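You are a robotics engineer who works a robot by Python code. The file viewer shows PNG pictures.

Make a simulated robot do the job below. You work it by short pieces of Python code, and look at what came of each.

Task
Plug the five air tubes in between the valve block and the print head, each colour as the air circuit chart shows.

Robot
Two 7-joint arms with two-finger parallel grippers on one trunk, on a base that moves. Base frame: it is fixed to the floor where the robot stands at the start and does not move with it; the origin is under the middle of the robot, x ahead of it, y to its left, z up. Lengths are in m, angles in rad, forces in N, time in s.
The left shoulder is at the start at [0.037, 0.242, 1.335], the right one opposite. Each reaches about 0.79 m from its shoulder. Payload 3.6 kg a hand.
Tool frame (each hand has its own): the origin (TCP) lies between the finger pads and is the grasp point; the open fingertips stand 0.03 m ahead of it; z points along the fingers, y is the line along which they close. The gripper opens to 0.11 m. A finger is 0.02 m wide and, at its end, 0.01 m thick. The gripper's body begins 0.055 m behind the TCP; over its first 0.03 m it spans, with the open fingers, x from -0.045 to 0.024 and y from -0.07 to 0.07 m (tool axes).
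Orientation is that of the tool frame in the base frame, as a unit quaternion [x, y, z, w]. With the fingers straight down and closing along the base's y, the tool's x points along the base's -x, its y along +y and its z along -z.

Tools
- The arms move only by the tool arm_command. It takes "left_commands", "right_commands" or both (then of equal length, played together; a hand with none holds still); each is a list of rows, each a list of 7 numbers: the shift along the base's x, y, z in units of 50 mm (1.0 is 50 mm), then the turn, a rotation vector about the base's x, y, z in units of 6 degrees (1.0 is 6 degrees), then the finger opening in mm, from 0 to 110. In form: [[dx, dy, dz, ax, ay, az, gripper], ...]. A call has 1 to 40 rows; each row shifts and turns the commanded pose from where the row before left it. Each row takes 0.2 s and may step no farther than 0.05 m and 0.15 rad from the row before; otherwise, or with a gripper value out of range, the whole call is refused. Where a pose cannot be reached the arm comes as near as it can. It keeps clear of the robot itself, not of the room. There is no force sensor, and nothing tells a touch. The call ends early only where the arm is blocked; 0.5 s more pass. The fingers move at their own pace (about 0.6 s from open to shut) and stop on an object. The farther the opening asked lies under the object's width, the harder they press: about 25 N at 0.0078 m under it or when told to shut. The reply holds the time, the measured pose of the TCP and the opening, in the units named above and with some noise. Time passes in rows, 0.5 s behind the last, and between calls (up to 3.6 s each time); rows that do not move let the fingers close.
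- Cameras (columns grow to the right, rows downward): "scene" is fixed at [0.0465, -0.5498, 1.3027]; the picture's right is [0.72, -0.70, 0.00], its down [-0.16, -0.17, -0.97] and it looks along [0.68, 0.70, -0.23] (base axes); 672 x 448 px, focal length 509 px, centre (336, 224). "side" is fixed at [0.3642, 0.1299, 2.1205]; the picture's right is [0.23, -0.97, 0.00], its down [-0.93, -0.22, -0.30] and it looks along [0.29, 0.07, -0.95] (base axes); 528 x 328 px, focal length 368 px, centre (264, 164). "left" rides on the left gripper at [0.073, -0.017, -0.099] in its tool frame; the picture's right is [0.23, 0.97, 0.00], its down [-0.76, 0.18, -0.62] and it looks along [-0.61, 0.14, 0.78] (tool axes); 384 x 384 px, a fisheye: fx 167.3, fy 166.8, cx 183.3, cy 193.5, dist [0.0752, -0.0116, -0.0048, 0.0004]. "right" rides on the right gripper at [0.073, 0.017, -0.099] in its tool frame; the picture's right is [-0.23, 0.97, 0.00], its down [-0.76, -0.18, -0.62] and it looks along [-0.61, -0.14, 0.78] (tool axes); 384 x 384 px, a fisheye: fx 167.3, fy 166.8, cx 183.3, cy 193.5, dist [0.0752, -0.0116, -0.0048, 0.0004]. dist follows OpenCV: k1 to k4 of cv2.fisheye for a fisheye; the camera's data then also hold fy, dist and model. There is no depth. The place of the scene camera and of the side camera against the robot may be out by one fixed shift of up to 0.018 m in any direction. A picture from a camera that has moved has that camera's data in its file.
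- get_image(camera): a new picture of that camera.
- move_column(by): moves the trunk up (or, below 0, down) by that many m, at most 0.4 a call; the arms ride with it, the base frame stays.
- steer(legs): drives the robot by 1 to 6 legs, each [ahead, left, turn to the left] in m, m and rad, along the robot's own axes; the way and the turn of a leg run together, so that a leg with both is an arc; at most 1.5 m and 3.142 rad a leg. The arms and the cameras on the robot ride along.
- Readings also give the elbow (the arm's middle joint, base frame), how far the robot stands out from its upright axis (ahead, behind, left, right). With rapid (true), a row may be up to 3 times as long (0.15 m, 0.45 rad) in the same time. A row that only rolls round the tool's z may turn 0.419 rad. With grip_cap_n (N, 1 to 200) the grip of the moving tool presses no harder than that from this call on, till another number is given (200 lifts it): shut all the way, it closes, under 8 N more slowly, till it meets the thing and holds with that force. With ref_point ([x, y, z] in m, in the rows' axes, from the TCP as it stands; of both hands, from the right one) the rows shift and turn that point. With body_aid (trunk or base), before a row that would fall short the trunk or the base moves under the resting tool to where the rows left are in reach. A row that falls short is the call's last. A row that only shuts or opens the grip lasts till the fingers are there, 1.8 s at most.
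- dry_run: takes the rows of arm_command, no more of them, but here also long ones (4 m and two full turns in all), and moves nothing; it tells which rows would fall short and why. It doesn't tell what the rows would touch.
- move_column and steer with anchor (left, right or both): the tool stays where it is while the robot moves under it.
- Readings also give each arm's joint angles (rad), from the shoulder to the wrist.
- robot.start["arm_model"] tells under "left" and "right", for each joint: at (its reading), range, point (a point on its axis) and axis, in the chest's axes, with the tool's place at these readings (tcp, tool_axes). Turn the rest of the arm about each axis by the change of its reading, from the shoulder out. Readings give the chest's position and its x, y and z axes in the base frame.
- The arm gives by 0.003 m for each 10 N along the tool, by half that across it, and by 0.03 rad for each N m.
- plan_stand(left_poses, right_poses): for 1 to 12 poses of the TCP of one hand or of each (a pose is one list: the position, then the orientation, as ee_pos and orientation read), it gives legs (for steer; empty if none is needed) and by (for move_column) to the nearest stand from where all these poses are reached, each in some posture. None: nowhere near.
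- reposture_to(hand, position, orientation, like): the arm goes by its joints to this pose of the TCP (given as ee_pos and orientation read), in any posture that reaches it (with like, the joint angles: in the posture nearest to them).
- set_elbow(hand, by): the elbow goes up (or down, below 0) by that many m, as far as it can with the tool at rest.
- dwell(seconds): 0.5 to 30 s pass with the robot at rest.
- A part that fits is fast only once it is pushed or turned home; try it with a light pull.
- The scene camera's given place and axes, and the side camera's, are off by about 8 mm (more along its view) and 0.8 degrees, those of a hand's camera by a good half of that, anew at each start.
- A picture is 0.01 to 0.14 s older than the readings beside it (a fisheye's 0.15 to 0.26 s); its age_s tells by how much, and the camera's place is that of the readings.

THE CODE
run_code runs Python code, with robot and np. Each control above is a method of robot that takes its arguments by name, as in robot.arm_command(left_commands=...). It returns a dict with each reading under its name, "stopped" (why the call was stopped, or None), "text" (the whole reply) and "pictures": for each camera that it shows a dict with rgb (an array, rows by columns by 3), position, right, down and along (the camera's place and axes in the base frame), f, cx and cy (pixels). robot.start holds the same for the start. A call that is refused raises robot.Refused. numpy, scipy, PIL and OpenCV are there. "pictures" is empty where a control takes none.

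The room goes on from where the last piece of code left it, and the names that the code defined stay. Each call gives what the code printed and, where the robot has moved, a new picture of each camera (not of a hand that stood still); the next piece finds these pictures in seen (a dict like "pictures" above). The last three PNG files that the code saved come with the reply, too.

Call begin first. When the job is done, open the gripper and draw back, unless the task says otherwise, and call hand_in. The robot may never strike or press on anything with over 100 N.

Request:
begin()

```text
The code runs in /workdir/runs/start0.
time_s: 0.0
left_ee_pos: [0.3724, 0.4218, 1.3519]
left_orientation: [-0.001, 1.0, 0.0, 0.0]
left_grip_width: 0.1099
left_joint angles: [-0.054, 2.292, 0.197, 1.735, 2.861, -1.824, 0.829]
left_elbow: [0.0859, 0.4723, 1.5388]
right_ee_pos: [0.3481, 0.0065, 1.3548]
right_orientation: [-0.001, 1.0, 0.0, -0.001]
right_grip_width: 0.1102
right_joint angles: [2.323, 0.195, -1.703, 1.653, -1.477, 1.871, -2.337]
right_elbow: [0.2762, -0.2733, 1.5342]
trunk travel left (down, up): [-0.449, 0.314]
robot x, y, heading: [0.0013, -0.0023, 0.003]
stands out: [0.431, 0.27, 0.546, 0.33]
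chest position: [0.0178, -0.0008, 1.3357]
chest axes: [[0.9989, 0.0, -0.0475], [0.0, 1.0, -0.0002], [0.0475, 0.0002, 0.9989]]
at 0 s; pictures: scene, right, left, side
```

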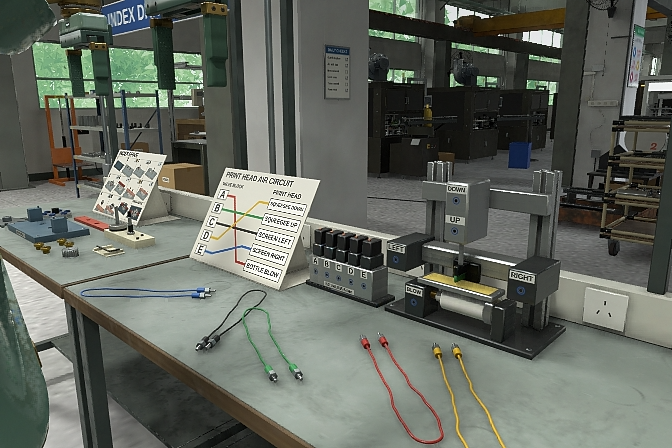

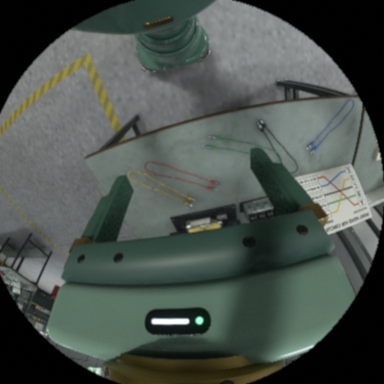

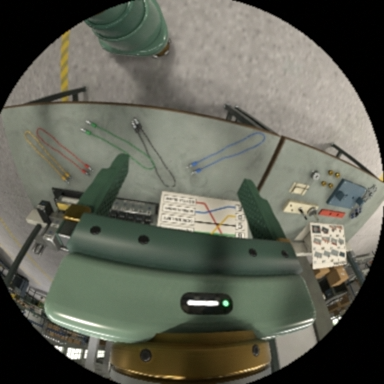

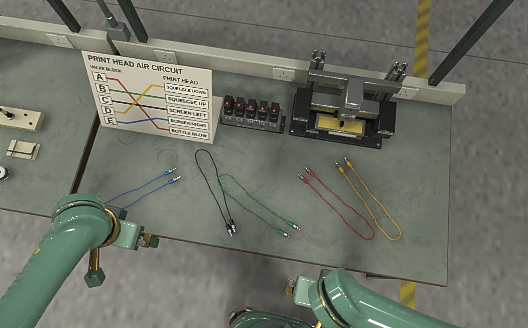

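```python
import cv2, json
from PIL import Image
print(robot.start.keys())
P=robot.start['pictures']
for k,v in P.items():
    print(k,{a:(b if a!='rgb' else b.shape) for a,b in v.items()})
print(robot.start['arm_model'])
def crop(p,x0,y0,x1,y1,s,name):
    im=p['rgb'] if isinstance(p,dict) else p
    c=cv2.resize(np.ascontiguousarray(im[y0:y1,x0:x1]),None,fx=s,fy=s,interpolation=cv2.INTER_CUBIC)
    Image.fromarray(c).save(name)
crop(P['scene'],180,150,400,320,5,'a.png')
crop(P['scene'],360,140,580,370,5,'b.png')
crop(P['side'],70,30,420,260,4,'c.png')
import time
```

```text
dict_keys(['stopped', 'text', 'time_s', 'left_ee_pos', 'left_orientation', 'left_grip_width', 'left_joint angles', 'left_elbow', 'right_ee_pos', 'right_orientation', 'right_grip_width', 'right_joint angles', 'right_elbow', 'trunk travel left (down, up)', 'robot x, y, heading', 'stands out', 'chest position', 'chest axes', 'pictures', 'arm_model'])
scene {'position': array([ 0.0465, -0.5498,  1.3027]), 'right': array([ 0.7185, -0.6955,  0.    ]), 'down': array([-0.1604, -0.1657, -0.9731]), 'along': array([ 0.6768,  0.6991, -0.2306]), 'f': 509.4, 'cx': 336.0, 'cy': 224.0, 'age_s': 0.028, 'rgb': (448, 672, 3)}
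right {'position': array([0.2746, 0.024 , 1.4532]), 'right': array([ 2.272e-01,  9.739e-01, -4.000e-04]), 'down': array([ 0.7636, -0.1779,  0.6207]), 'along': array([ 0.6045, -0.1413, -0.784 ]), 'f': 167.3, 'cx': 183.3, 'cy': 193.5, 'fy': 166.8, 'dist': array([ 0.0752, -0.0116, -0.0048,  0.0004]), 'model': 'fisheye', 'age_s': 0.161, 'rgb': (384, 384, 3)}
left {'position': array([0.2994, 0.4047, 1.451 ]), 'right': array([-0.2281,  0.9737,  0.0015]), 'down': array([0.7617, 0.1774, 0.6231]), 'along': array([ 0.6065,  0.1432, -0.7821]), 'f': 167.3, 'cx': 183.3, 'cy': 193.5, 'fy': 166.8, 'dist': array([ 0.0752, -0.0116, -0.0048,  0.0004]), 'model': 'fisheye', 'age_s': 0.201, 'rgb': (384, 384, 3)}
side {'position': array([0.3642, 0.1299, 2.1205]), 'right': array([ 0.2316, -0.9728,  0.    ]), 'down': array([-0.9278, -0.2209, -0.3005]), 'along': array([ 0.2924,  0.0696, -0.9538]), 'f': 368.5, 'cx': 264.0, 'cy': 164.0, 'age_s': 0.037, 'rgb': (328, 528, 3)}
{'left': {'at': [-0.0548, 2.29092, 0.19687, 1.73503, 2.8599, -1.82422, 0.82833], 'range': [[-1.15192, 2.96706], [-0.40143, 2.56563], [-2.56563, 2.56563], [0.03491, 2.51327], [-2.86234, 2.86234], [-2.86234, 2.86234], [-3.00197, 3.00197]], 'point': [[0.0195, 0.1734, 0.0003], [0.0195, 0.2415, 0.0003], [0.0229, 0.3118, 0.0619], [0.0595, 0.4722, 0.2085], [0.1545, 0.4701, 0.2265], [0.344, 0.4211, 0.2234], [0.3467, 0.4211, 0.1685]], 'axis': [[0.0, -1.0, -0.0002], [0.9985, 0.0, -0.0545], [-0.0359, -0.7516, -0.6587], [0.1552, 0.6469, -0.7466], [-0.9681, 0.2502, 0.0155], [-0.6607, -0.5863, 0.4688], [-0.0483, -0.0001, 0.9988]], 'slides': [False, False, False, False, False, False, False], 'tcp': [0.3532, 0.4212, 0.0336], 'tool_axes': [[-0.9988, -0.0012, -0.0483], [-0.0012, 1.0, 0.0001], [0.0483, 0.0001, -0.9988]]}, 'right': {'at': [2.32338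, 0.19513, -1.70292, 1.653, -1.4762, 1.87117, -2.33769], 'range': [[-1.15192, 2.96706], [-0.40143, 2.56563], [-2.56563, 2.56563], [0.03491, 2.51327], [-2.86234, 2.86234], [-2.86234, 2.86234], [-3.00197, 3.00197]], 'point': [[0.0195, -0.1739, 0.0002], [0.0195, -0.242, 0.0002], [0.0865, -0.2601, 0.063], [0.2495, -0.2741, 0.2105], [0.2866, -0.1866, 0.2283], [0.3201, 0.0063, 0.2244], [0.3226, 0.0063, 0.1695]], 'axis': [[0.0, -1.0, -0.0002], [0.6839, 0.0001, -0.7296], [0.7158, -0.194, 0.6708], [-0.6593, 0.1291, 0.7407], [0.1707, 0.9851, -0.0197], [-0.5998, 0.6011, -0.5281], [0.0464, 0.0007, -0.9989]], 'slides': [False, False, False, False, False, False, False], 'tcp': [0.3289, 0.0064, 0.0346], 'tool_axes': [[-0.9989, -0.0002, -0.0464], [-0.0002, 1.0, 0.0007], [0.0464, 0.0007, -0.9989]]}}
at 0 s; pictures: a.png, b.png, c.png
```

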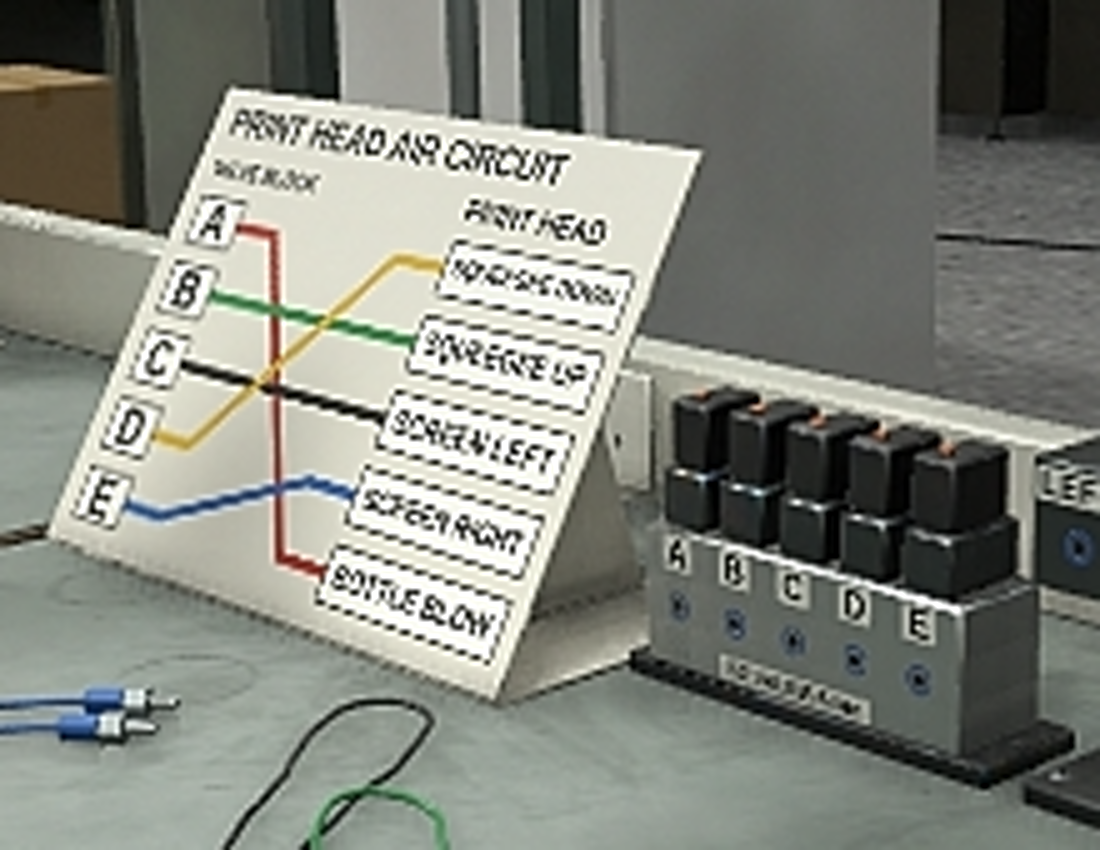

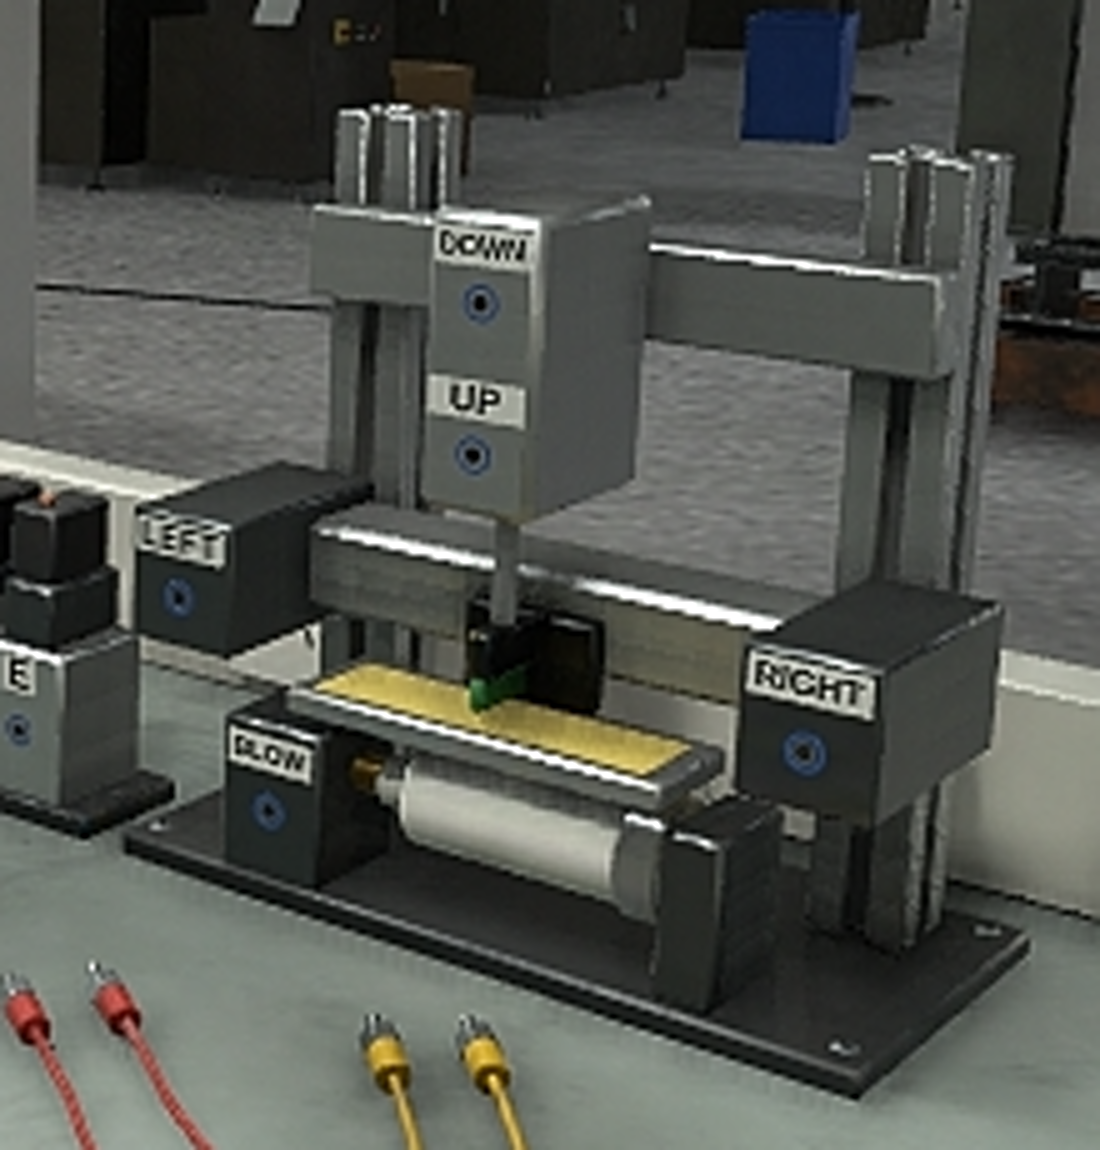

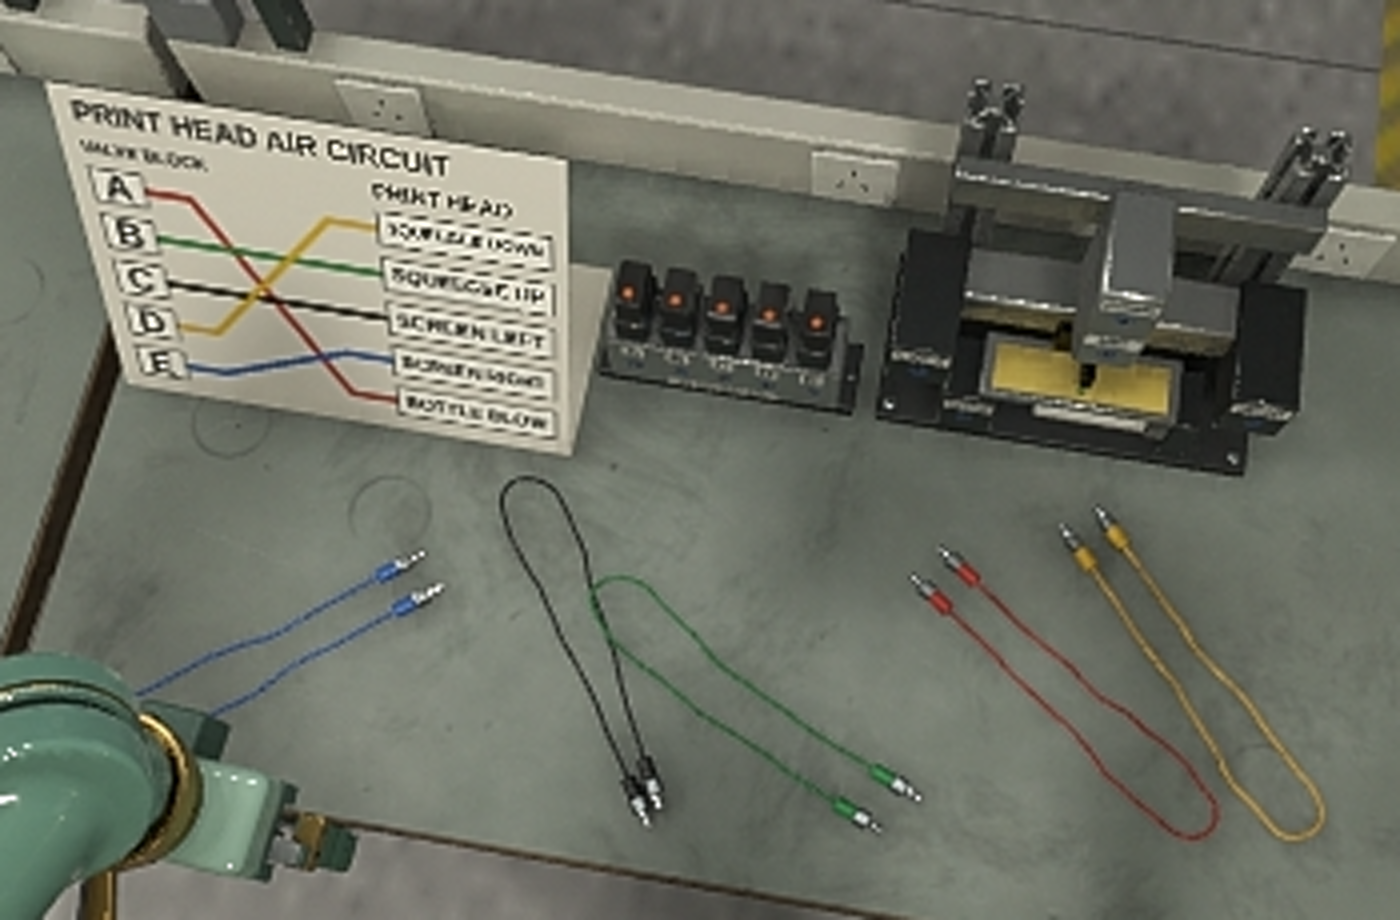

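```python
from scipy.spatial.transform import Rotation as Rot
from scipy.optimize import least_squares
np.set_printoptions(precision=4,suppress=True,linewidth=160)
def camR(p): return np.array([p['right'],p['down'],p['along']]).T
def proj(p,X):
    X=np.atleast_2d(X); c=(X-p['position'])@camR(p)
    if p.get('model')=='fisheye':
        r=np.hypot(c[:,0],c[:,1]); th=np.arctan2(r,c[:,2]); k=p['dist']
        td=th*(1+k[0]*th**2+k[1]*th**4+k[2]*th**6+k[3]*th**8)
        s=td/np.maximum(r,1e-12)
        return np.c_[p['f']*s*c[:,0]+p['cx'],p['fy']*s*c[:,1]+p['cy']]
    return np.c_[p['f']*c[:,0]/c[:,2]+p['cx'],p['f']*c[:,1]/c[:,2]+p['cy']]
def ray(p,u,v):
    if p.get('model')=='fisheye':
        a=(u-p['cx'])/p['f']; b=(v-p['cy'])/p['fy']; td=np.hypot(a,b); k=p['dist']; th=td
        for i in range(20):
            f=th*(1+k[0]*th**2+k[1]*th**4+k[2]*th**6+k[3]*th**8)-td
            th-=f/(1+3*k[0]*th**2+5*k[1]*th**4+7*k[2]*th**6+9*k[3]*th**8)
        d=np.array([np.sin(th)*a/max(td,1e-12),np.sin(th)*b/max(td,1e-12),np.cos(th)])
    else:
        d=np.array([(u-p['cx'])/p['f'],(v-p['cy'])/p['f'],1])
    d=camR(p)@d
    return d/np.linalg.norm(d)
def tri(obs):
    A=np.zeros((3,3));b=np.zeros(3)
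    for p,u,v in obs:
        d=ray(p,u,v);M=np.eye(3)-np.outer(d,d);A+=M;b+=M@p['position']
    X=np.linalg.solve(A,b)
    return X,[np.round(proj(p,X)[0]-[u,v],1) for p,u,v in obs]
def onz(p,u,v,z):
    d=ray(p,u,v);return p['position']+d*(z-p['position'][2])/d[2]
def onx(p,u,v,x):
    d=ray(p,u,v);return p['position']+d*(x-p['position'][0])/d[0]
S=P['scene'];D=P['side']
def a_(x,y):return (S,180+x/5-.4,150+y/5-.4)
def b_(x,y):return (S,360+x/5-.4,140+y/5-.4)
def c_(x,y):return (D,70+x/4-.4,30+y/4-.4)
for n,o in dict(A=[a_(679,606),c_(632,365)],E=[a_(918,679),c_(812,390)],DOWN=[b_(480,302),c_(1128,321)],UP=[b_(473,455),c_(1108,355)],LEFT=[b_(178,597),c_(925,371)],RIGHT=[b_(803,750),c_(1258,425)],BLOW=[b_(267,810),c_(965,418)],
  basecorner=[b_(860,1078),c_(1243,470)],chartcorner=[a_(497,700),c_(572,455)],red=[b_(115,1000),c_(965,572)],yel=[b_(485,1058),c_(1115,535)],blue=[a_(103,700),c_(388,572)],Aled=[a_(700,396),c_(628,292)],Eled=[a_(946,447),c_(817,322)]).items():
    print(n,*tri(o))
```

```text
A [0.8761 0.3868 0.8819] [array([-0.9,  0.2]), array([ 0.5, -0.4])]
E [0.8862 0.2232 0.8837] [array([ 0.6, -0.1]), array([-0.3,  0.2])]
DOWN [ 0.8951 -0.0109  1.1198] [array([ 0.9, -0.3]), array([-0.5,  0.3])]
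UP [ 0.8962 -0.0099  1.0576] [array([ 0.4, -0.1]), array([-0.2,  0.1])]
LEFT [0.8878 0.1283 0.9703] [array([ 1.2, -0.3]), array([-0.7,  0.4])]
RIGHT [ 0.9044 -0.1529  0.9708] [array([ 1.3, -0.4]), array([-0.7,  0.3])]
BLOW [0.893  0.0821 0.8817] [array([ 0.3, -0.1]), array([-0.1,  0.1])]
basecorner [ 0.9181 -0.1784  0.8431] [array([ 0.5, -0.1]), array([-0.2,  0.1])]
chartcorner [0.7901 0.4265 0.8428] [array([-0.1,  0. ]), array([ 0.1, -0.1])]
red [0.7605 0.0526 0.8475] [array([ 0.9, -0.2]), array([-0.4,  0.3])]
yel [ 0.8278 -0.0736  0.8449] [array([ 0.6, -0.2]), array([-0.3,  0.1])]
blue [0.6419 0.5563 0.8466] [array([0.1, 0. ]), array([-0., -0.])]
Aled [0.8938 0.3861 0.991 ] [array([-0.1,  0. ]), array([ 0.1, -0.1])]
Eled [0.9021 0.2238 0.9939] [array([-0.,  0.]), array([ 0., -0.])]
at 0 s; pictures: none, as the robot has not moved
```

```python
ZT=0.838
for n,(u,v) in dict(edgeL=(160,236),edgeM=(295,259),edgeR=(447,285),backR=(455,105),backL=(120,60)).items(): print(n,onz(D,u,v,ZT))
for n,(u,v) in dict(cornerL=(66,290),edge=(310,447)).items(): print(n,onz(S,u,v,ZT))
for n,(a,b) in dict(blue1=((378,578),(424,553)),blue2=((393,612),(442,587)),blk1=((628,778),(647,826)),blk2=((646,758),(657,808)),g1=((835,802),(880,829)),g2=((872,768),(920,798)),r1=((948,612),(912,574)),r2=((976,584),(942,547)),y1=((1091,568),(1063,526)),y2=((1123,547),(1098,508))).items():
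    A=onz(*c_(*a),ZT+.007);B=onz(*c_(*b),ZT+.007);print(n,A,B,np.linalg.norm(B-A).round(3),np.degrees(np.arctan2(*(B-A)[[1,0]])).round())
AM=robot.start['arm_model']
def fk_chest(h,q,full=False):
    m=AM[h];R=np.eye(3);t=np.zeros(3);pts=[]
    for i in range(7):
        a=np.array(m['axis'][i]);a=a/np.linalg.norm(a);p=np.array(m['point'][i]);pts.append(R@p+t)
        Ri=Rot.from_rotvec(a*(q[i]-m['at'][i])).as_matrix()
        t=t+R@(p-Ri@p);R=R@Ri
    T=R@np.array(m['tcp'])+t;RR=R@np.array(m['tool_axes']).T
    return (T,RR,np.array(pts)) if full else (T,RR)
st=robot.start
for h in('left','right'):
    T,RR=fk_chest(h,st[h+'_joint angles']);C=np.array(st['chest axes']).T
    print(C@T+st['chest position'],st[h+'_ee_pos'],Rot.from_matrix(C@RR).as_quat())
def toolR(yaw,tilt):
    # yaw of plug heading (deg), tilt: fingers lean toward the heading, camera at the tube's side
    return (Rot.from_euler('z',yaw,degrees=True)*Rot.from_euler('y',-tilt,degrees=True)*Rot.from_quat([0,1,0,0])).as_matrix()
print(toolR(0,30))
def pose(p,R): return list(map(float,p))+list(map(float,Rot.from_matrix(R).as_quat()))
r=robot.plan_stand(right_poses=[pose(p,toolR(3,30)) for p in [(0.87,-0.15,0.99),(0.87,0.08,0.9),(0.87,-0.01,1.14)]],left_poses=[pose(p,toolR(3,30)) for p in [(0.86,0.387,0.9),(0.86,0.22,0.9)]])
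print(r['text'])
crop(P['right'],60,0,384,260,3,'a.png');crop(P['left'],0,0,324,260,3,'b.png');crop(P['scene'],0,0,300,448,2.5,'c.png')
```

```text
edgeL [0.4222 0.5111 0.838 ]
edgeM [0.4546 0.0439 0.838 ]
edgeR [ 0.4894 -0.4624  0.838 ]
backR [ 1.1586 -0.4355  0.838 ]
backL [1.0486 0.8857 0.838 ]
cornerL [0.405  0.8133 0.838 ]
edge [ 0.4498 -0.0812  0.838 ]
blue1 [0.6349 0.5638 0.845 ] [0.667  0.5306 0.845 ] 0.046 -46.0
blue2 [0.6079 0.541  0.845 ] [0.6402 0.5053 0.845 ] 0.048 -48.0
blk1 [0.5137 0.2982 0.845 ] [0.478  0.2717 0.845 ] 0.044 -143.0
blk2 [0.534  0.2875 0.845 ] [0.4947 0.2673 0.845 ] 0.044 -153.0
g1 [0.5351 0.1199 0.845 ] [0.5216 0.0775 0.845 ] 0.044 -108.0
g2 [0.5709 0.0952 0.845 ] [0.5553 0.0496 0.845 ] 0.048 -109.0
r1 [0.7227 0.0588 0.845 ] [0.7498 0.0973 0.845 ] 0.047 55.0
r2 [0.754  0.0395 0.845 ] [0.781  0.0761 0.845 ] 0.046 54.0
y1 [ 0.7927 -0.0585  0.845 ] [ 0.8261 -0.027   0.845 ] 0.046 43.0
y2 [ 0.819  -0.0833  0.845 ] [ 0.8505 -0.055   0.845 ] 0.042 42.0
[0.3722 0.4201 1.3529] [0.3724, 0.4218, 1.3519] [-0.0009  1.     -0.0001  0.0008]
[0.3481 0.0056 1.3545] [0.3481, 0.0065, 1.3548] [ 0.0002  1.      0.0002 -0.0003]
[[-0.866  0.     0.5  ]
 [ 0.     1.     0.   ]
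 [-0.5    0.    -0.866]]
legs: [[0.3, 0.15, 0.0]]
by: -0.1
at 0 s; pictures: scene, side, a.png, b.png, c.png
```

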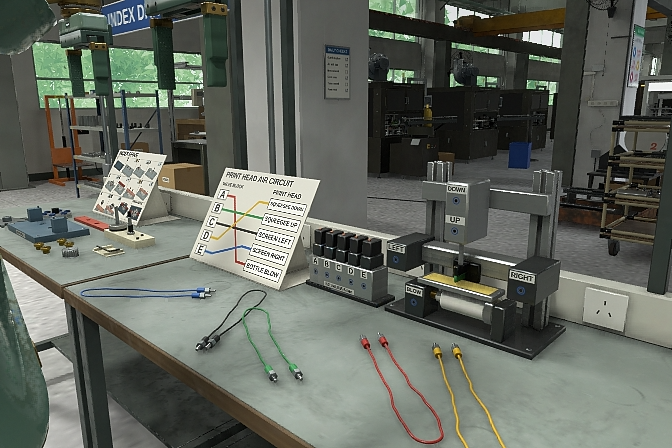

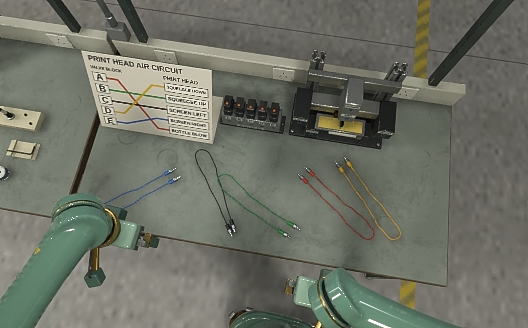

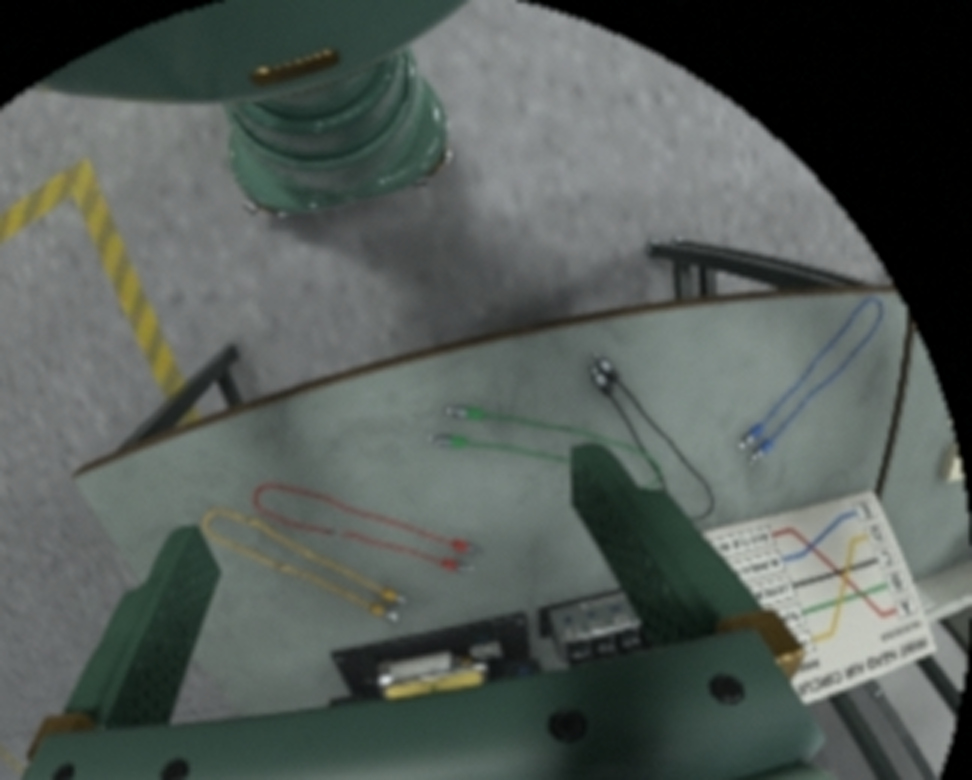

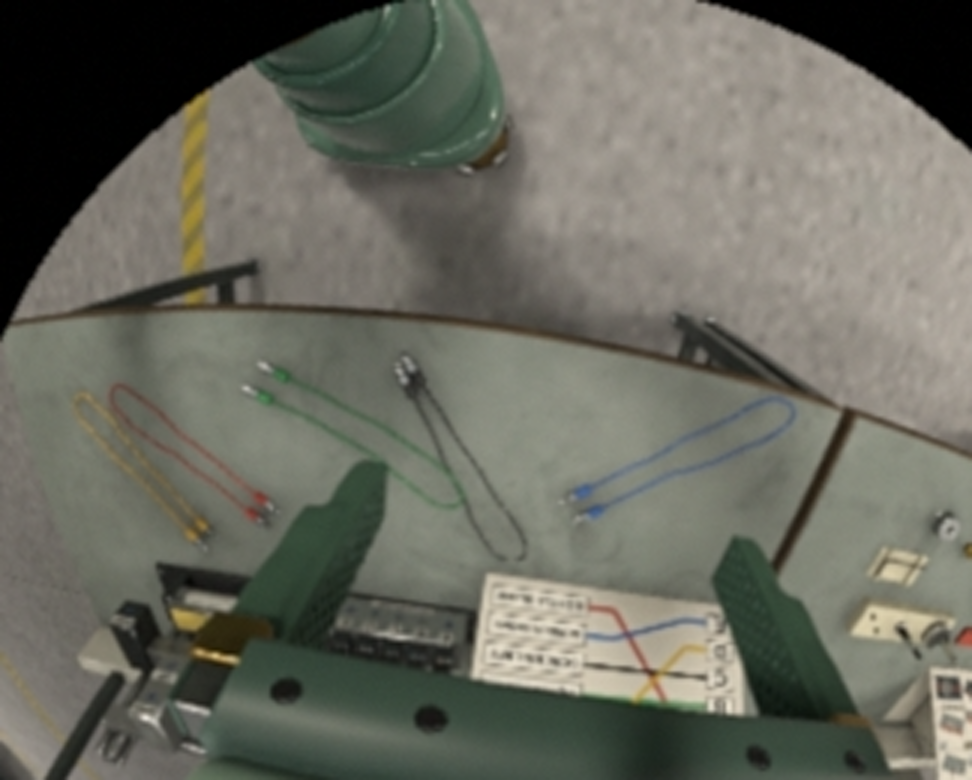

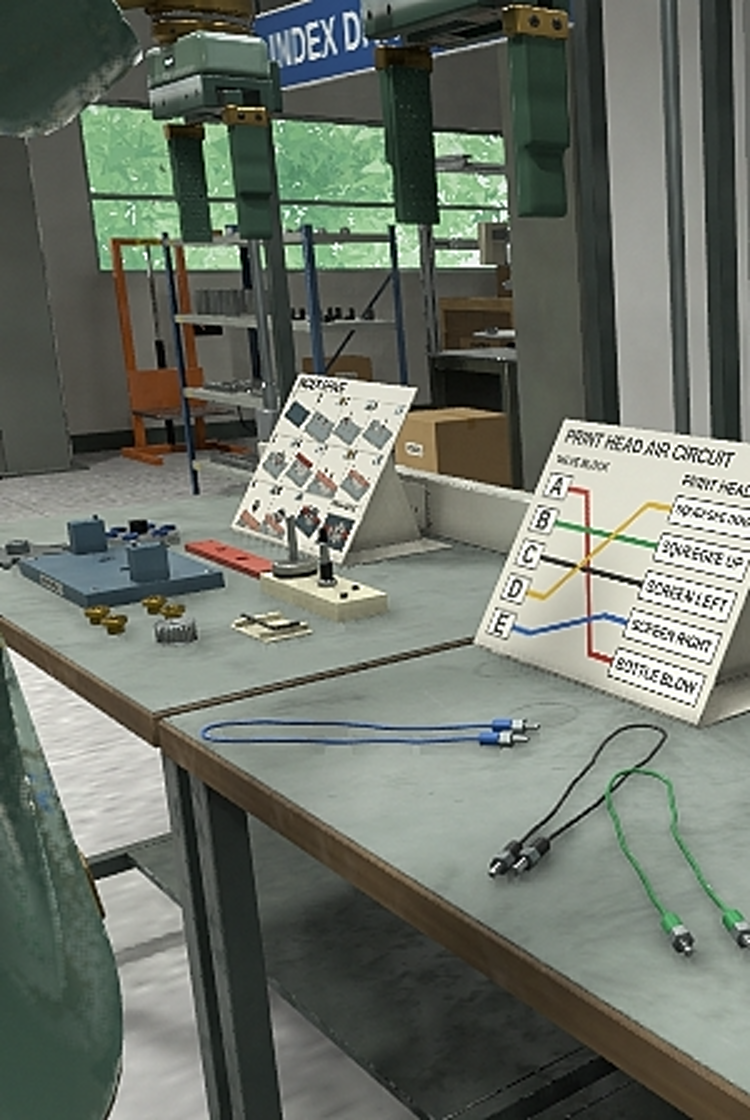

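```python
r=robot.move_column(by=-0.1);print(r['text'])
print(onz(P['right'],60+280/3,215/3,0.1),onz(P['right'],60+420/3,190/3,0.1))
```

```text
time_s: 1.8
left_ee_pos: [0.3731, 0.4224, 1.2532]
left_orientation: [-0.001, 1.0, 0.0, 0.001]
left_grip_width: 0.1099
left_joint angles: [0.106, 2.269, 0.143, 1.808, 2.862, -1.845, 0.859]
left_elbow: [0.0859, 0.4767, 1.4364]
right_ee_pos: [0.3468, 0.0075, 1.2551]
right_orientation: [-0.001, 1.0, 0.0, 0.0]
right_grip_width: 0.1102
right_joint angles: [2.335, 0.213, -1.599, 1.721, -1.546, 1.934, -2.265]
right_elbow: [0.3045, -0.2787, 1.4213]
trunk travel left (down, up): [-0.349, 0.414]
robot x, y, heading: [0.0013, -0.0023, 0.003]
stands out: [0.431, 0.27, 0.552, 0.33]
chest position: [0.0389, 0.0009, 1.2352]
chest axes: [[0.9942, 0.0, -0.1073], [0.0, 1.0, -0.0001], [0.1073, 0.0001, 0.9942]]
[ 0.1699 -0.1748  0.1   ] [0.1908 0.1651 0.1   ]
at 2 s; pictures: scene, right, left, side
```

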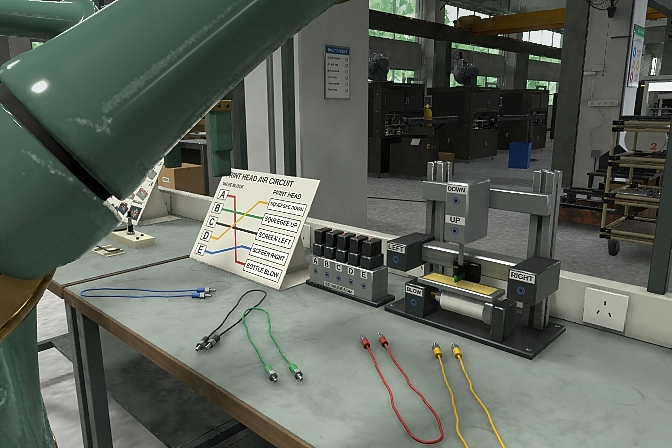

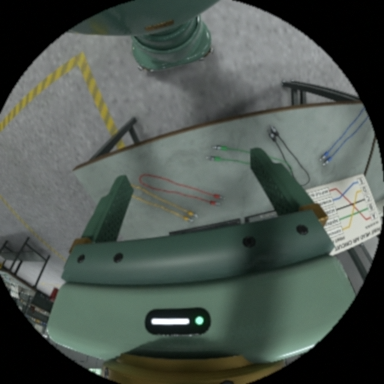

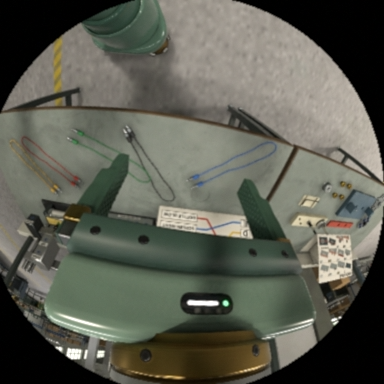

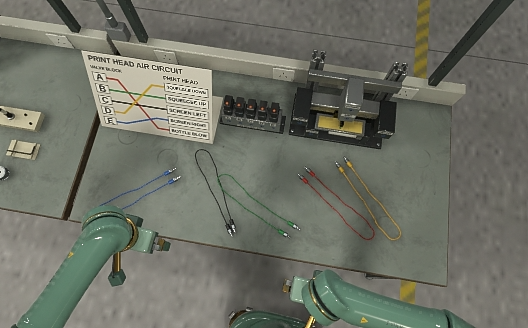

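```python
last=r
def chest(st): return np.array(st['chest position']),np.array(st['chest axes']).T
def ik(h,p,R,ch,q0,w=0.02,wm=0.0):
    lo,hi=np.array(AM[h]['range']).T
    pc=ch[1].T@(np.array(p)-ch[0]);Rc=ch[1].T@R
    q0=np.clip(q0,lo+1e-3,hi-1e-3)
    def f(q):
        T,RR=fk_chest(h,q)
        return np.r_[(T-pc)*50,Rot.from_matrix(RR@Rc.T).as_rotvec()*10,w*(q-q0),wm*((q-(lo+hi)/2)/((hi-lo)/2))**3]
    s=least_squares(f,q0,bounds=(lo,hi),max_nfev=60)
    e=f(s.x);T,RR,pts=fk_chest(h,s.x,True)
    return s.x,np.linalg.norm(e[:3])/50+np.linalg.norm(e[3:6])/100,np.min(np.minimum(s.x-lo,hi-s.x)),ch[1]@pts[3]+ch[0]
def iks(h,p,R,ch,n=10,seed=0):
    rg=np.random.default_rng(seed);lo,hi=np.array(AM[h]['range']).T;out=[]
    for i in range(n):
        q,e,m,el=ik(h,p,R,ch,rg.uniform(lo,hi)*0.8,w=0.001,wm=0.1)
        if e<0.002 and not any(np.abs(q-o[0]).max()<0.3 for o in out): out.append((q,e,m,el))
    return sorted(out,key=lambda o:-o[2])
c0=chest(r);ch=(c0[0]+[0.24,0.12,0],c0[1])
t0=time.time()
for h,n,p,yaw in [('left','A',(0.855,0.387,0.9),3),('left','E',(0.865,0.223,0.9),3),('left','LEFT',(0.865,0.128,0.99),3),('left','BLOW',(0.87,0.08,0.9),3),('right','BLOW',(0.87,0.08,0.9),3),('right','A',(0.855,0.387,0.9),3),('right','E',(0.865,0.223,0.9),3),('right','RIGHT',(0.88,-0.153,0.99),3),('right','DOWN',(0.87,-0.01,1.14),3),('right','red',(0.73,0.06,0.865),55),('left','red',(0.73,0.06,0.865),55),('left','blue',(0.63,0.55,0.865),-47),('left','blk',(0.52,0.29,0.865),-150),('left','grn',(0.55,0.1,0.865),-108),('right','grn',(0.55,0.1,0.865),-108)]:
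    print(h,n)
    for o in iks(h,p,toolR(yaw,33),ch): print('   ',o[0].round(2),round(o[2],2),o[3].round(2))
print(time.time()-t0)
```

```text
left A
    [ 0.71  0.42 -0.49  1.46  0.83 -1.56  0.92] 0.83 [0.48 0.48 1.01]
    [ 1.56  0.7  -1.97  1.46 -2.47  0.91 -2.16] 0.4 [0.55 0.54 1.19]
    [ 1.87 -0.4   2.54  1.46 -0.88 -0.54 -1.41] 0.0 [0.59 0.26 1.27]
left E
    [ 1.08  0.28 -1.17  1.28  0.92 -1.49  1.44] 0.69 [0.56 0.42 1.07]
    [ 0.85  0.12 -0.72  1.28  0.66 -1.62  1.19] 0.52 [0.53 0.38 1.02]
    [ 1.6   0.26 -2.06  1.28 -2.44  1.03 -1.96] 0.43 [0.6  0.42 1.2 ]
left LEFT
    [ 1.37  0.09 -1.36  1.2   1.19 -1.65  1.65] 0.49 [0.6  0.36 1.14]
    [ 1.76  0.04 -2.01  1.2  -2.27  1.21 -2.06] 0.45 [0.61 0.35 1.25]
    [ 1.19  0.02 -1.04  1.2   0.99 -1.8   1.54] 0.42 [0.58 0.34 1.1 ]
left BLOW
    [ 1.25 -0.15 -1.39  0.79  0.96 -1.36  1.51] 0.25 [0.58 0.29 1.11]
    [ 1.49 -0.18 -1.99  0.79 -2.34  1.11 -2.11] 0.22 [0.59 0.28 1.17]
right BLOW
    [ 1.15  0.15 -1.27  1.14  0.95 -1.4   1.37] 0.55 [ 0.57 -0.14  1.08]
    [ 1.58  0.11 -2.04  1.14 -2.37  1.   -2.06] 0.5 [ 0.61 -0.13  1.19]
    [ 0.94  0.03 -0.84  1.14  0.68 -1.53  1.16] 0.43 [ 0.54 -0.11  1.04]
right A
right E
    [ 1.37 -0.4  -1.77  0.42 -2.44  1.08 -2.39] 0.0 [0.56 0.03 1.14]
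    [ 1.3  -0.4  -1.49  0.41  1.04 -1.14  1.3 ] 0.0 [0.56 0.03 1.13]
right RIGHT
    [ 0.85  0.35 -0.31  1.46  0.98 -1.82  0.78] 0.75 [ 0.52 -0.22  1.03]
    [ 1.76  0.73 -1.97  1.46 -2.18  0.94 -2.5 ] 0.5 [ 0.55 -0.31  1.24]
    [ 2.04 -0.38  2.48  1.46 -1.18 -0.7  -1.15] 0.02 [ 0.58 -0.02  1.32]
right DOWN
    [ 1.48  0.4  -1.05  1.47  1.52 -1.96  1.46] 0.8 [ 0.59 -0.22  1.19]
    [ 1.24  0.18 -0.59  1.47  1.32 -2.3   1.38] 0.56 [ 0.59 -0.16  1.12]
    [ 2.05  0.44 -1.93  1.47 -2.06  1.28 -2.45] 0.55 [ 0.58 -0.23  1.33]
right red
    [ 1.1   0.59 -1.49  1.71  1.19 -0.98  0.51] 0.8 [ 0.53 -0.27  1.09]
    [ 0.69  0.45 -0.91  1.71  1.16 -1.36  0.31] 0.8 [ 0.47 -0.24  1.  ]
    [ 1.6   0.48 -2.17  1.71 -2.34  0.52 -2.56] 0.4 [ 0.58 -0.24  1.19]
    [ 0.72  0.47 -0.96  1.71 -2.73  1.33  2.72] 0.14 [ 0.48 -0.24  1.01]
left red
    [ 1.02 -0.38 -1.28  0.79  1.04 -2.19  2.82] 0.02 [0.53 0.22 1.07]
    [ 0.96 -0.4  -1.14  0.79  2.44  2.21 -1.96] 0.0 [0.51 0.22 1.06]
    [ 1.38 -0.4  -2.    0.79 -2.59  1.85 -1.42] 0.0 [0.56 0.22 1.14]
left blue
    [-0.13  1.4  -0.3   1.77 -1.57  0.74  2.08] 0.74 [0.31 0.67 1.17]
    [ 0.23  1.48 -0.74  1.77 -1.43  0.62  2.07] 0.74 [0.33 0.67 1.19]
    [-0.18  0.88  0.22  1.77  1.74 -1.41 -0.48] 0.74 [0.27 0.61 1.04]
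    [ 1.54 -0.01  2.14  1.77  1.47  1.92 -0.23] 0.39 [0.61 0.38 1.18]
    [ 1.44 -0.07  2.04  1.77 -0.26 -2.07 -1.99] 0.33 [0.6  0.37 1.15]
    [-0.91  2.1  -0.12  1.77 -2.33 -0.35 -2.43] 0.24 [0.45 0.63 1.29]
left blk
    [ 1.28  0.87 -1.81  1.99 -1.82  1.37  1.14] 0.52 [0.5  0.58 1.14]
    [ 0.89  0.87 -1.33  1.99  2.07 -1.71 -1.08] 0.52 [0.46 0.58 1.08]
left grn
    [ 0.58  0.36 -1.03  1.94  1.5  -1.68 -0.22] 0.58 [0.45 0.45 0.97]
    [ 0.97  0.48 -1.49  1.94 -2.31  1.23  2.27] 0.56 [0.52 0.48 1.05]
    [ 1.85  0.04 -2.55  1.94 -2.37  0.04 -2.55] 0.02 [0.61 0.36 1.26]
right grn
    [ 1.34 -0.06 -1.9   1.52  2.27 -2.24 -1.92] 0.34 [ 0.59 -0.07  1.12]
    [ 1.48 -0.12 -2.06  1.52 -2.16  1.98 -0.23] 0.28 [ 0.6  -0.06  1.16]
17.81701350212097
at 2 s; pictures: none, as the robot has not moved
```

```python
r=robot.steer(legs=[[0.0,0.11,0.0],[0.15,0,0]]);print(r['text'])
```

```text
time_s: 5.0
left_ee_pos: [0.5251, 0.5331, 1.2517]
left_orientation: [0.0, 1.0, 0.0, 0.0]
left_grip_width: 0.1099
left_joint angles: [0.105, 2.269, 0.143, 1.808, 2.862, -1.845, 0.859]
left_elbow: [0.2443, 0.5901, 1.4371]
right_ee_pos: [0.5011, 0.1171, 1.2542]
right_orientation: [0.0, 1.0, 0.0, -0.001]
right_grip_width: 0.1102
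right_joint angles: [2.334, 0.213, -1.599, 1.721, -1.546, 1.934, -2.264]
right_elbow: [0.4577, -0.1667, 1.4253]
trunk travel left (down, up): [-0.349, 0.414]
robot x, y, heading: [0.1503, 0.1146, 0.0]
stands out: [0.432, 0.304, 0.553, 0.33]
chest position: [0.1912, 0.112, 1.2355]
chest axes: [[0.9942, -0.0017, -0.1079], [0.0017, 1.0, -0.0003], [0.1079, 0.0001, 0.9942]]
at 5 s; pictures: scene, right, left, side
```

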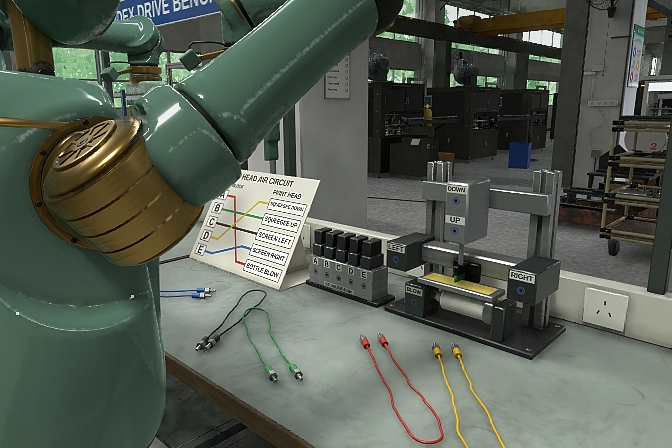

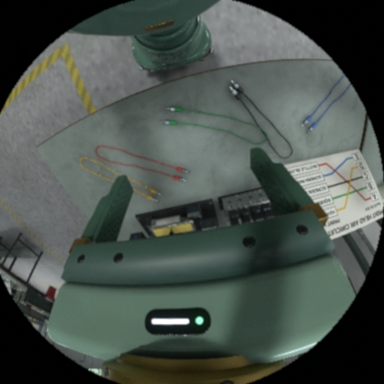

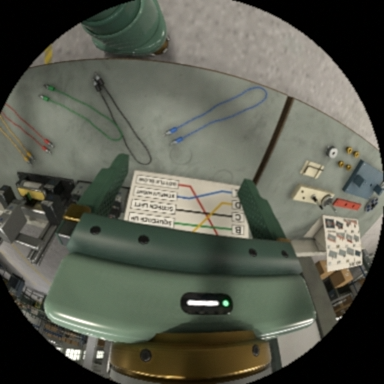

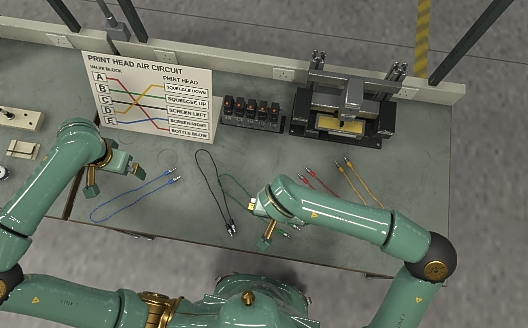

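```python
crop(seen['side'],100,200,400,328,4,'a.png');crop(seen['right'],60,0,324,130,4,'b.png');
im=P['scene']['rgb'][280:448,0:320].astype(float)/255
Image.fromarray(cv2.resize((im**0.55*255).astype(np.uint8),None,fx=4,fy=4,interpolation=cv2.INTER_CUBIC)).save('c.png')
```

```text
at 5 s; pictures: a.png, b.png, c.png
```

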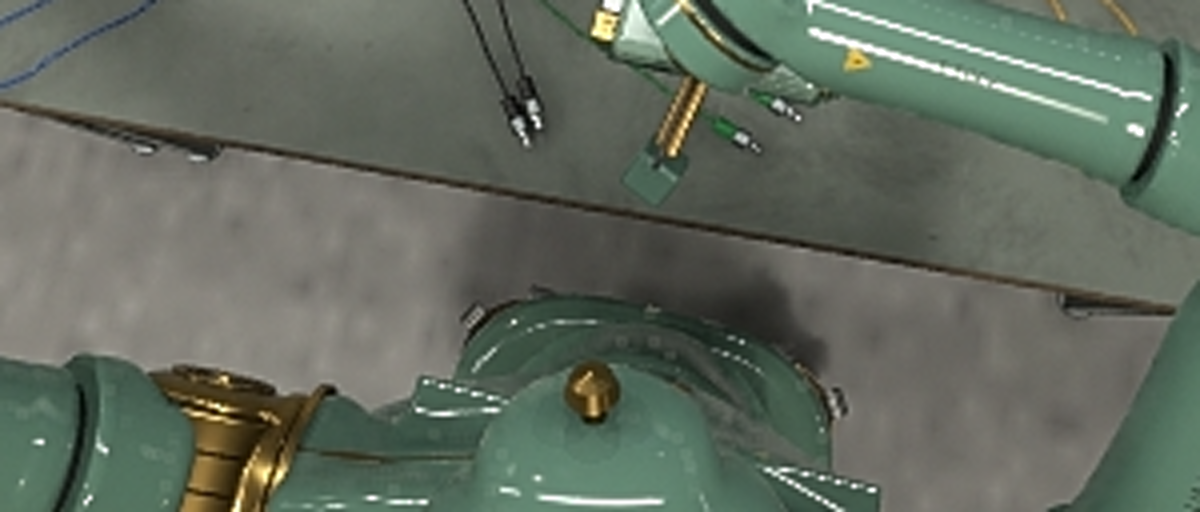

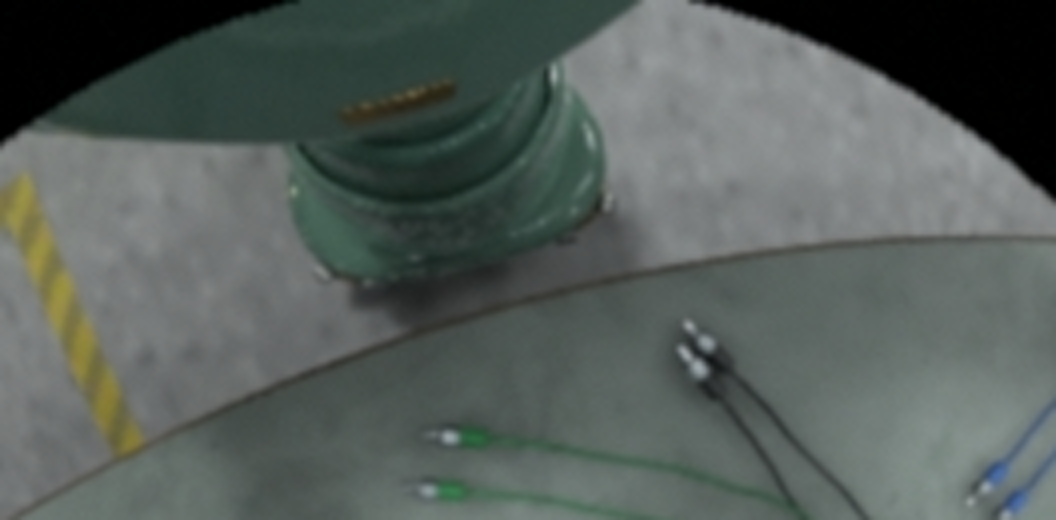

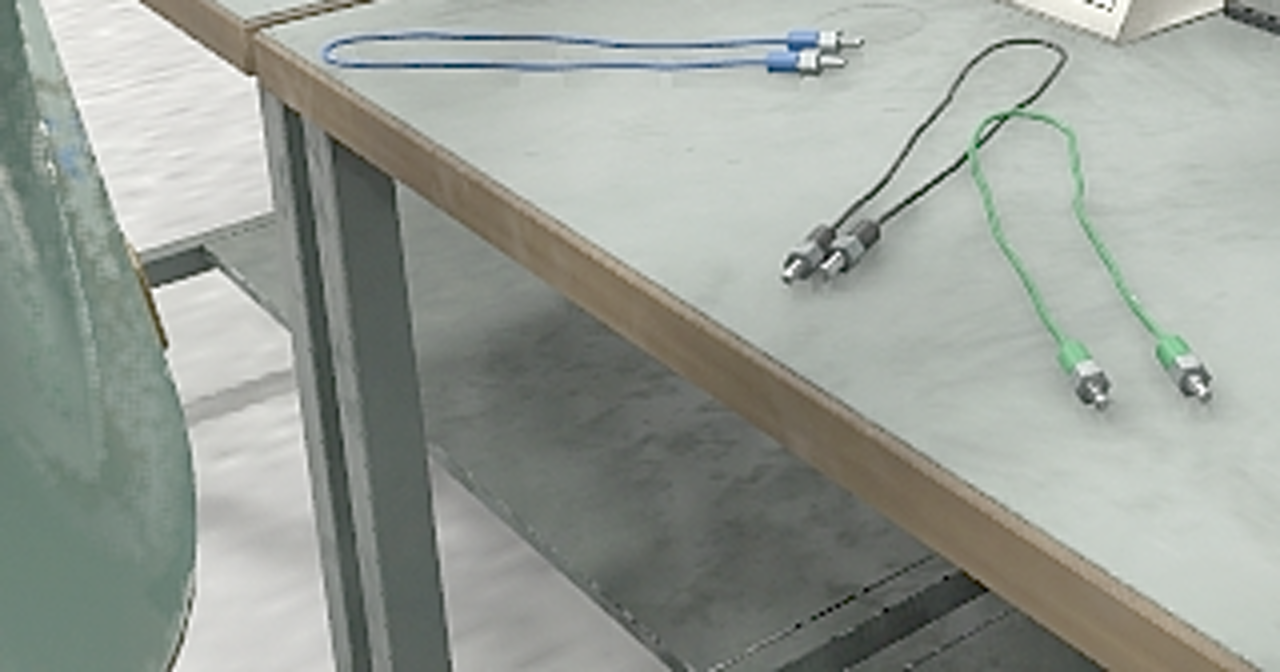

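```python
r=robot.steer(legs=[[0.075,0,0]]);print(r['text'])
for i in range(4):
    r=robot.get_image(camera='right');p=r['pictures']['right'];print(p['position'],p['along'],p['age_s'])
print(r['text'],r.keys())
```

```text
time_s: 6.6
left_ee_pos: [0.5963, 0.5321, 1.2519]
left_orientation: [0.0, 1.0, 0.0, 0.001]
left_grip_width: 0.1099
left_joint angles: [0.105, 2.269, 0.143, 1.808, 2.862, -1.845, 0.859]
left_elbow: [0.3128, 0.5899, 1.4383]
right_ee_pos: [0.5721, 0.1185, 1.2547]
right_orientation: [0.0, 1.0, 0.0, -0.001]
right_grip_width: 0.1102
right_joint angles: [2.334, 0.213, -1.599, 1.721, -1.546, 1.934, -2.264]
right_elbow: [0.5292, -0.1676, 1.4233]
trunk travel left (down, up): [-0.349, 0.414]
robot x, y, heading: [0.2207, 0.1107, -0.005]
stands out: [0.43, 0.295, 0.553, 0.33]
chest position: [0.2627, 0.1113, 1.2353]
chest axes: [[0.9943, -0.0017, -0.1066], [0.0017, 1.0, -0.0002], [0.1066, 0.0, 0.9943]]
[0.4975 0.1345 1.3529] [ 0.6056 -0.1417 -0.783 ] 0.159
[0.4975 0.1345 1.3529] [ 0.6056 -0.1417 -0.783 ] 0.159
[0.4975 0.1345 1.3529] [ 0.6056 -0.1417 -0.783 ] 0.159
[0.4975 0.1345 1.3529] [ 0.6056 -0.1417 -0.783 ] 0.159
taken dict_keys(['stopped', 'text', 'taken', 'pictures'])
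at 7 s; pictures: scene, right, left, side
```

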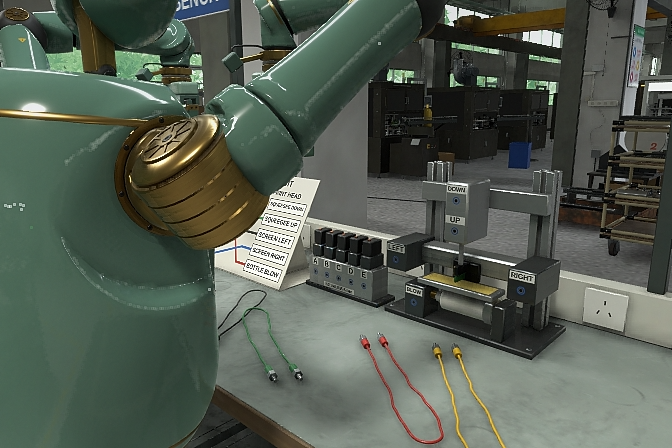

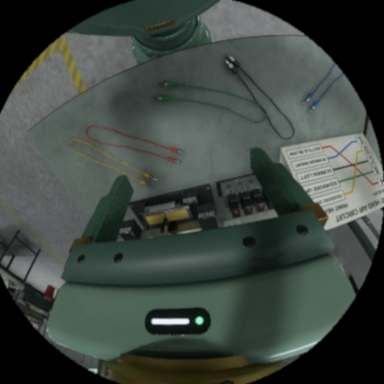

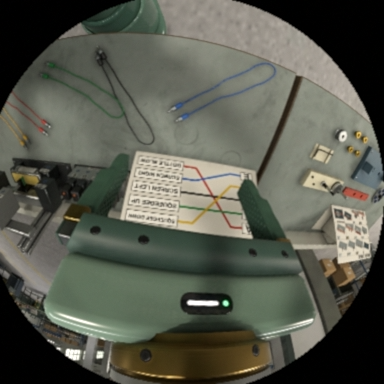

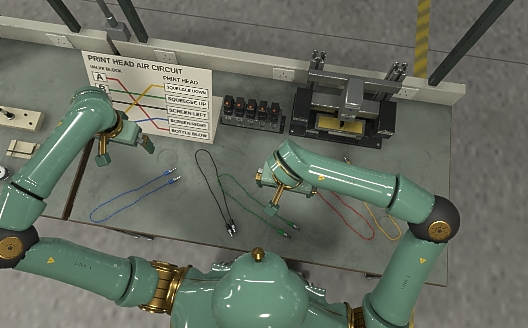

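```python
L=[];ims=[]
for i in range(10):
    r=robot.dwell(seconds=0.5)
    g=robot.get_image(camera='right')['pictures']['right'];ims.append(g['rgb'].astype(float))
    L.append(np.r_[r['right_ee_pos'],r['right_orientation'],g['position'],g['along'],r['chest position'],r['right_joint angles']])
L=np.array(L);print(L.mean(0));print(L.std(0));print(L[:,:10]);print(np.std(ims,0)[50:200,100:300].mean())
print(r['right_orientation'],r['right_joint angles'],type(r['right_ee_pos']))
r=robot.arm_command(right_commands=[[0,0,0,0,0,0,60]]);print(r['text']);print(r.keys())
```

```text
[ 0.573   0.1174  1.2539  0.      1.      0.     -0.001   0.4993  0.1352  1.3541  0.607  -0.1426 -0.7818  0.2627  0.1114  1.2357  2.334   0.213  -1.599
  1.721  -1.546   1.932  -2.264 ]
[0.0001 0.     0.0001 0.     0.     0.     0.     0.0001 0.     0.     0.0001 0.     0.     0.0001 0.     0.     0.     0.     0.     0.     0.     0.
 0.    ]
[[ 0.5727  0.1174  1.254   0.      1.      0.     -0.001   0.499   0.1352  1.3542]
 [ 0.5729  0.1174  1.2539  0.      1.      0.     -0.001   0.4992  0.1352  1.3542]
 [ 0.573   0.1174  1.2539  0.      1.      0.     -0.001   0.4993  0.1352  1.3541]
 [ 0.573   0.1174  1.2538  0.      1.      0.     -0.001   0.4993  0.1352  1.3541]
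 [ 0.573   0.1174  1.2538  0.      1.      0.     -0.001   0.4993  0.1353  1.3541]
 [ 0.573   0.1174  1.2538  0.      1.      0.     -0.001   0.4993  0.1353  1.3541]
 [ 0.573   0.1174  1.2538  0.      1.      0.     -0.001   0.4993  0.1352  1.3541]
 [ 0.573   0.1174  1.2538  0.      1.      0.     -0.001   0.4993  0.1352  1.3541]
 [ 0.573   0.1174  1.2539  0.      1.      0.     -0.001   0.4993  0.1353  1.3541]
 [ 0.573   0.1174  1.2539  0.      1.      0.     -0.001   0.4993  0.1352  1.3541]]
4.9786305290571935
[0.0, 1.0, 0.0, -0.001] [2.334, 0.213, -1.599, 1.721, -1.546, 1.932, -2.264] <class 'list'>
time_s: 12.4
left_ee_pos: [0.5978, 0.5327, 1.2524]
left_orientation: [0.0, 1.0, 0.0, 0.0]
left_grip_width: 0.1099
left_joint angles: [0.105, 2.267, 0.143, 1.808, 2.861, -1.845, 0.859]
left_elbow: [0.3128, 0.5899, 1.4383]
right_ee_pos: [0.5728, 0.1176, 1.2547]
right_orientation: [0.0, 1.0, 0.0, -0.002]
right_grip_width: 0.0596
right_joint angles: [2.334, 0.211, -1.599, 1.719, -1.545, 1.934, -2.264]
right_elbow: [0.5295, -0.1673, 1.4218]
right joints allow a turn about the tool's z of: [5.236, -0.698]
trunk travel left (down, up): [-0.349, 0.414]
robot x, y, heading: [0.2206, 0.1107, -0.005]
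stands out: [0.432, 0.295, 0.553, 0.329]
chest position: [0.2627, 0.1115, 1.2357]
chest axes: [[0.9942, -0.0017, -0.1077], [0.0017, 1.0, -0.0002], [0.1077, 0.0001, 0.9942]]
dict_keys(['stopped', 'text', 'time_s', 'left_ee_pos', 'left_orientation', 'left_grip_width', 'left_joint angles', 'left_elbow', 'right_ee_pos', 'right_orientation', 'right_grip_width', 'right_joint angles', 'right_elbow', "right joints allow a turn about the tool's z of", 'trunk travel left (down, up)', 'robot x, y, heading', 'stands out', 'chest position', 'chest axes', 'pictures'])
at 12 s; pictures: scene, right, side
```

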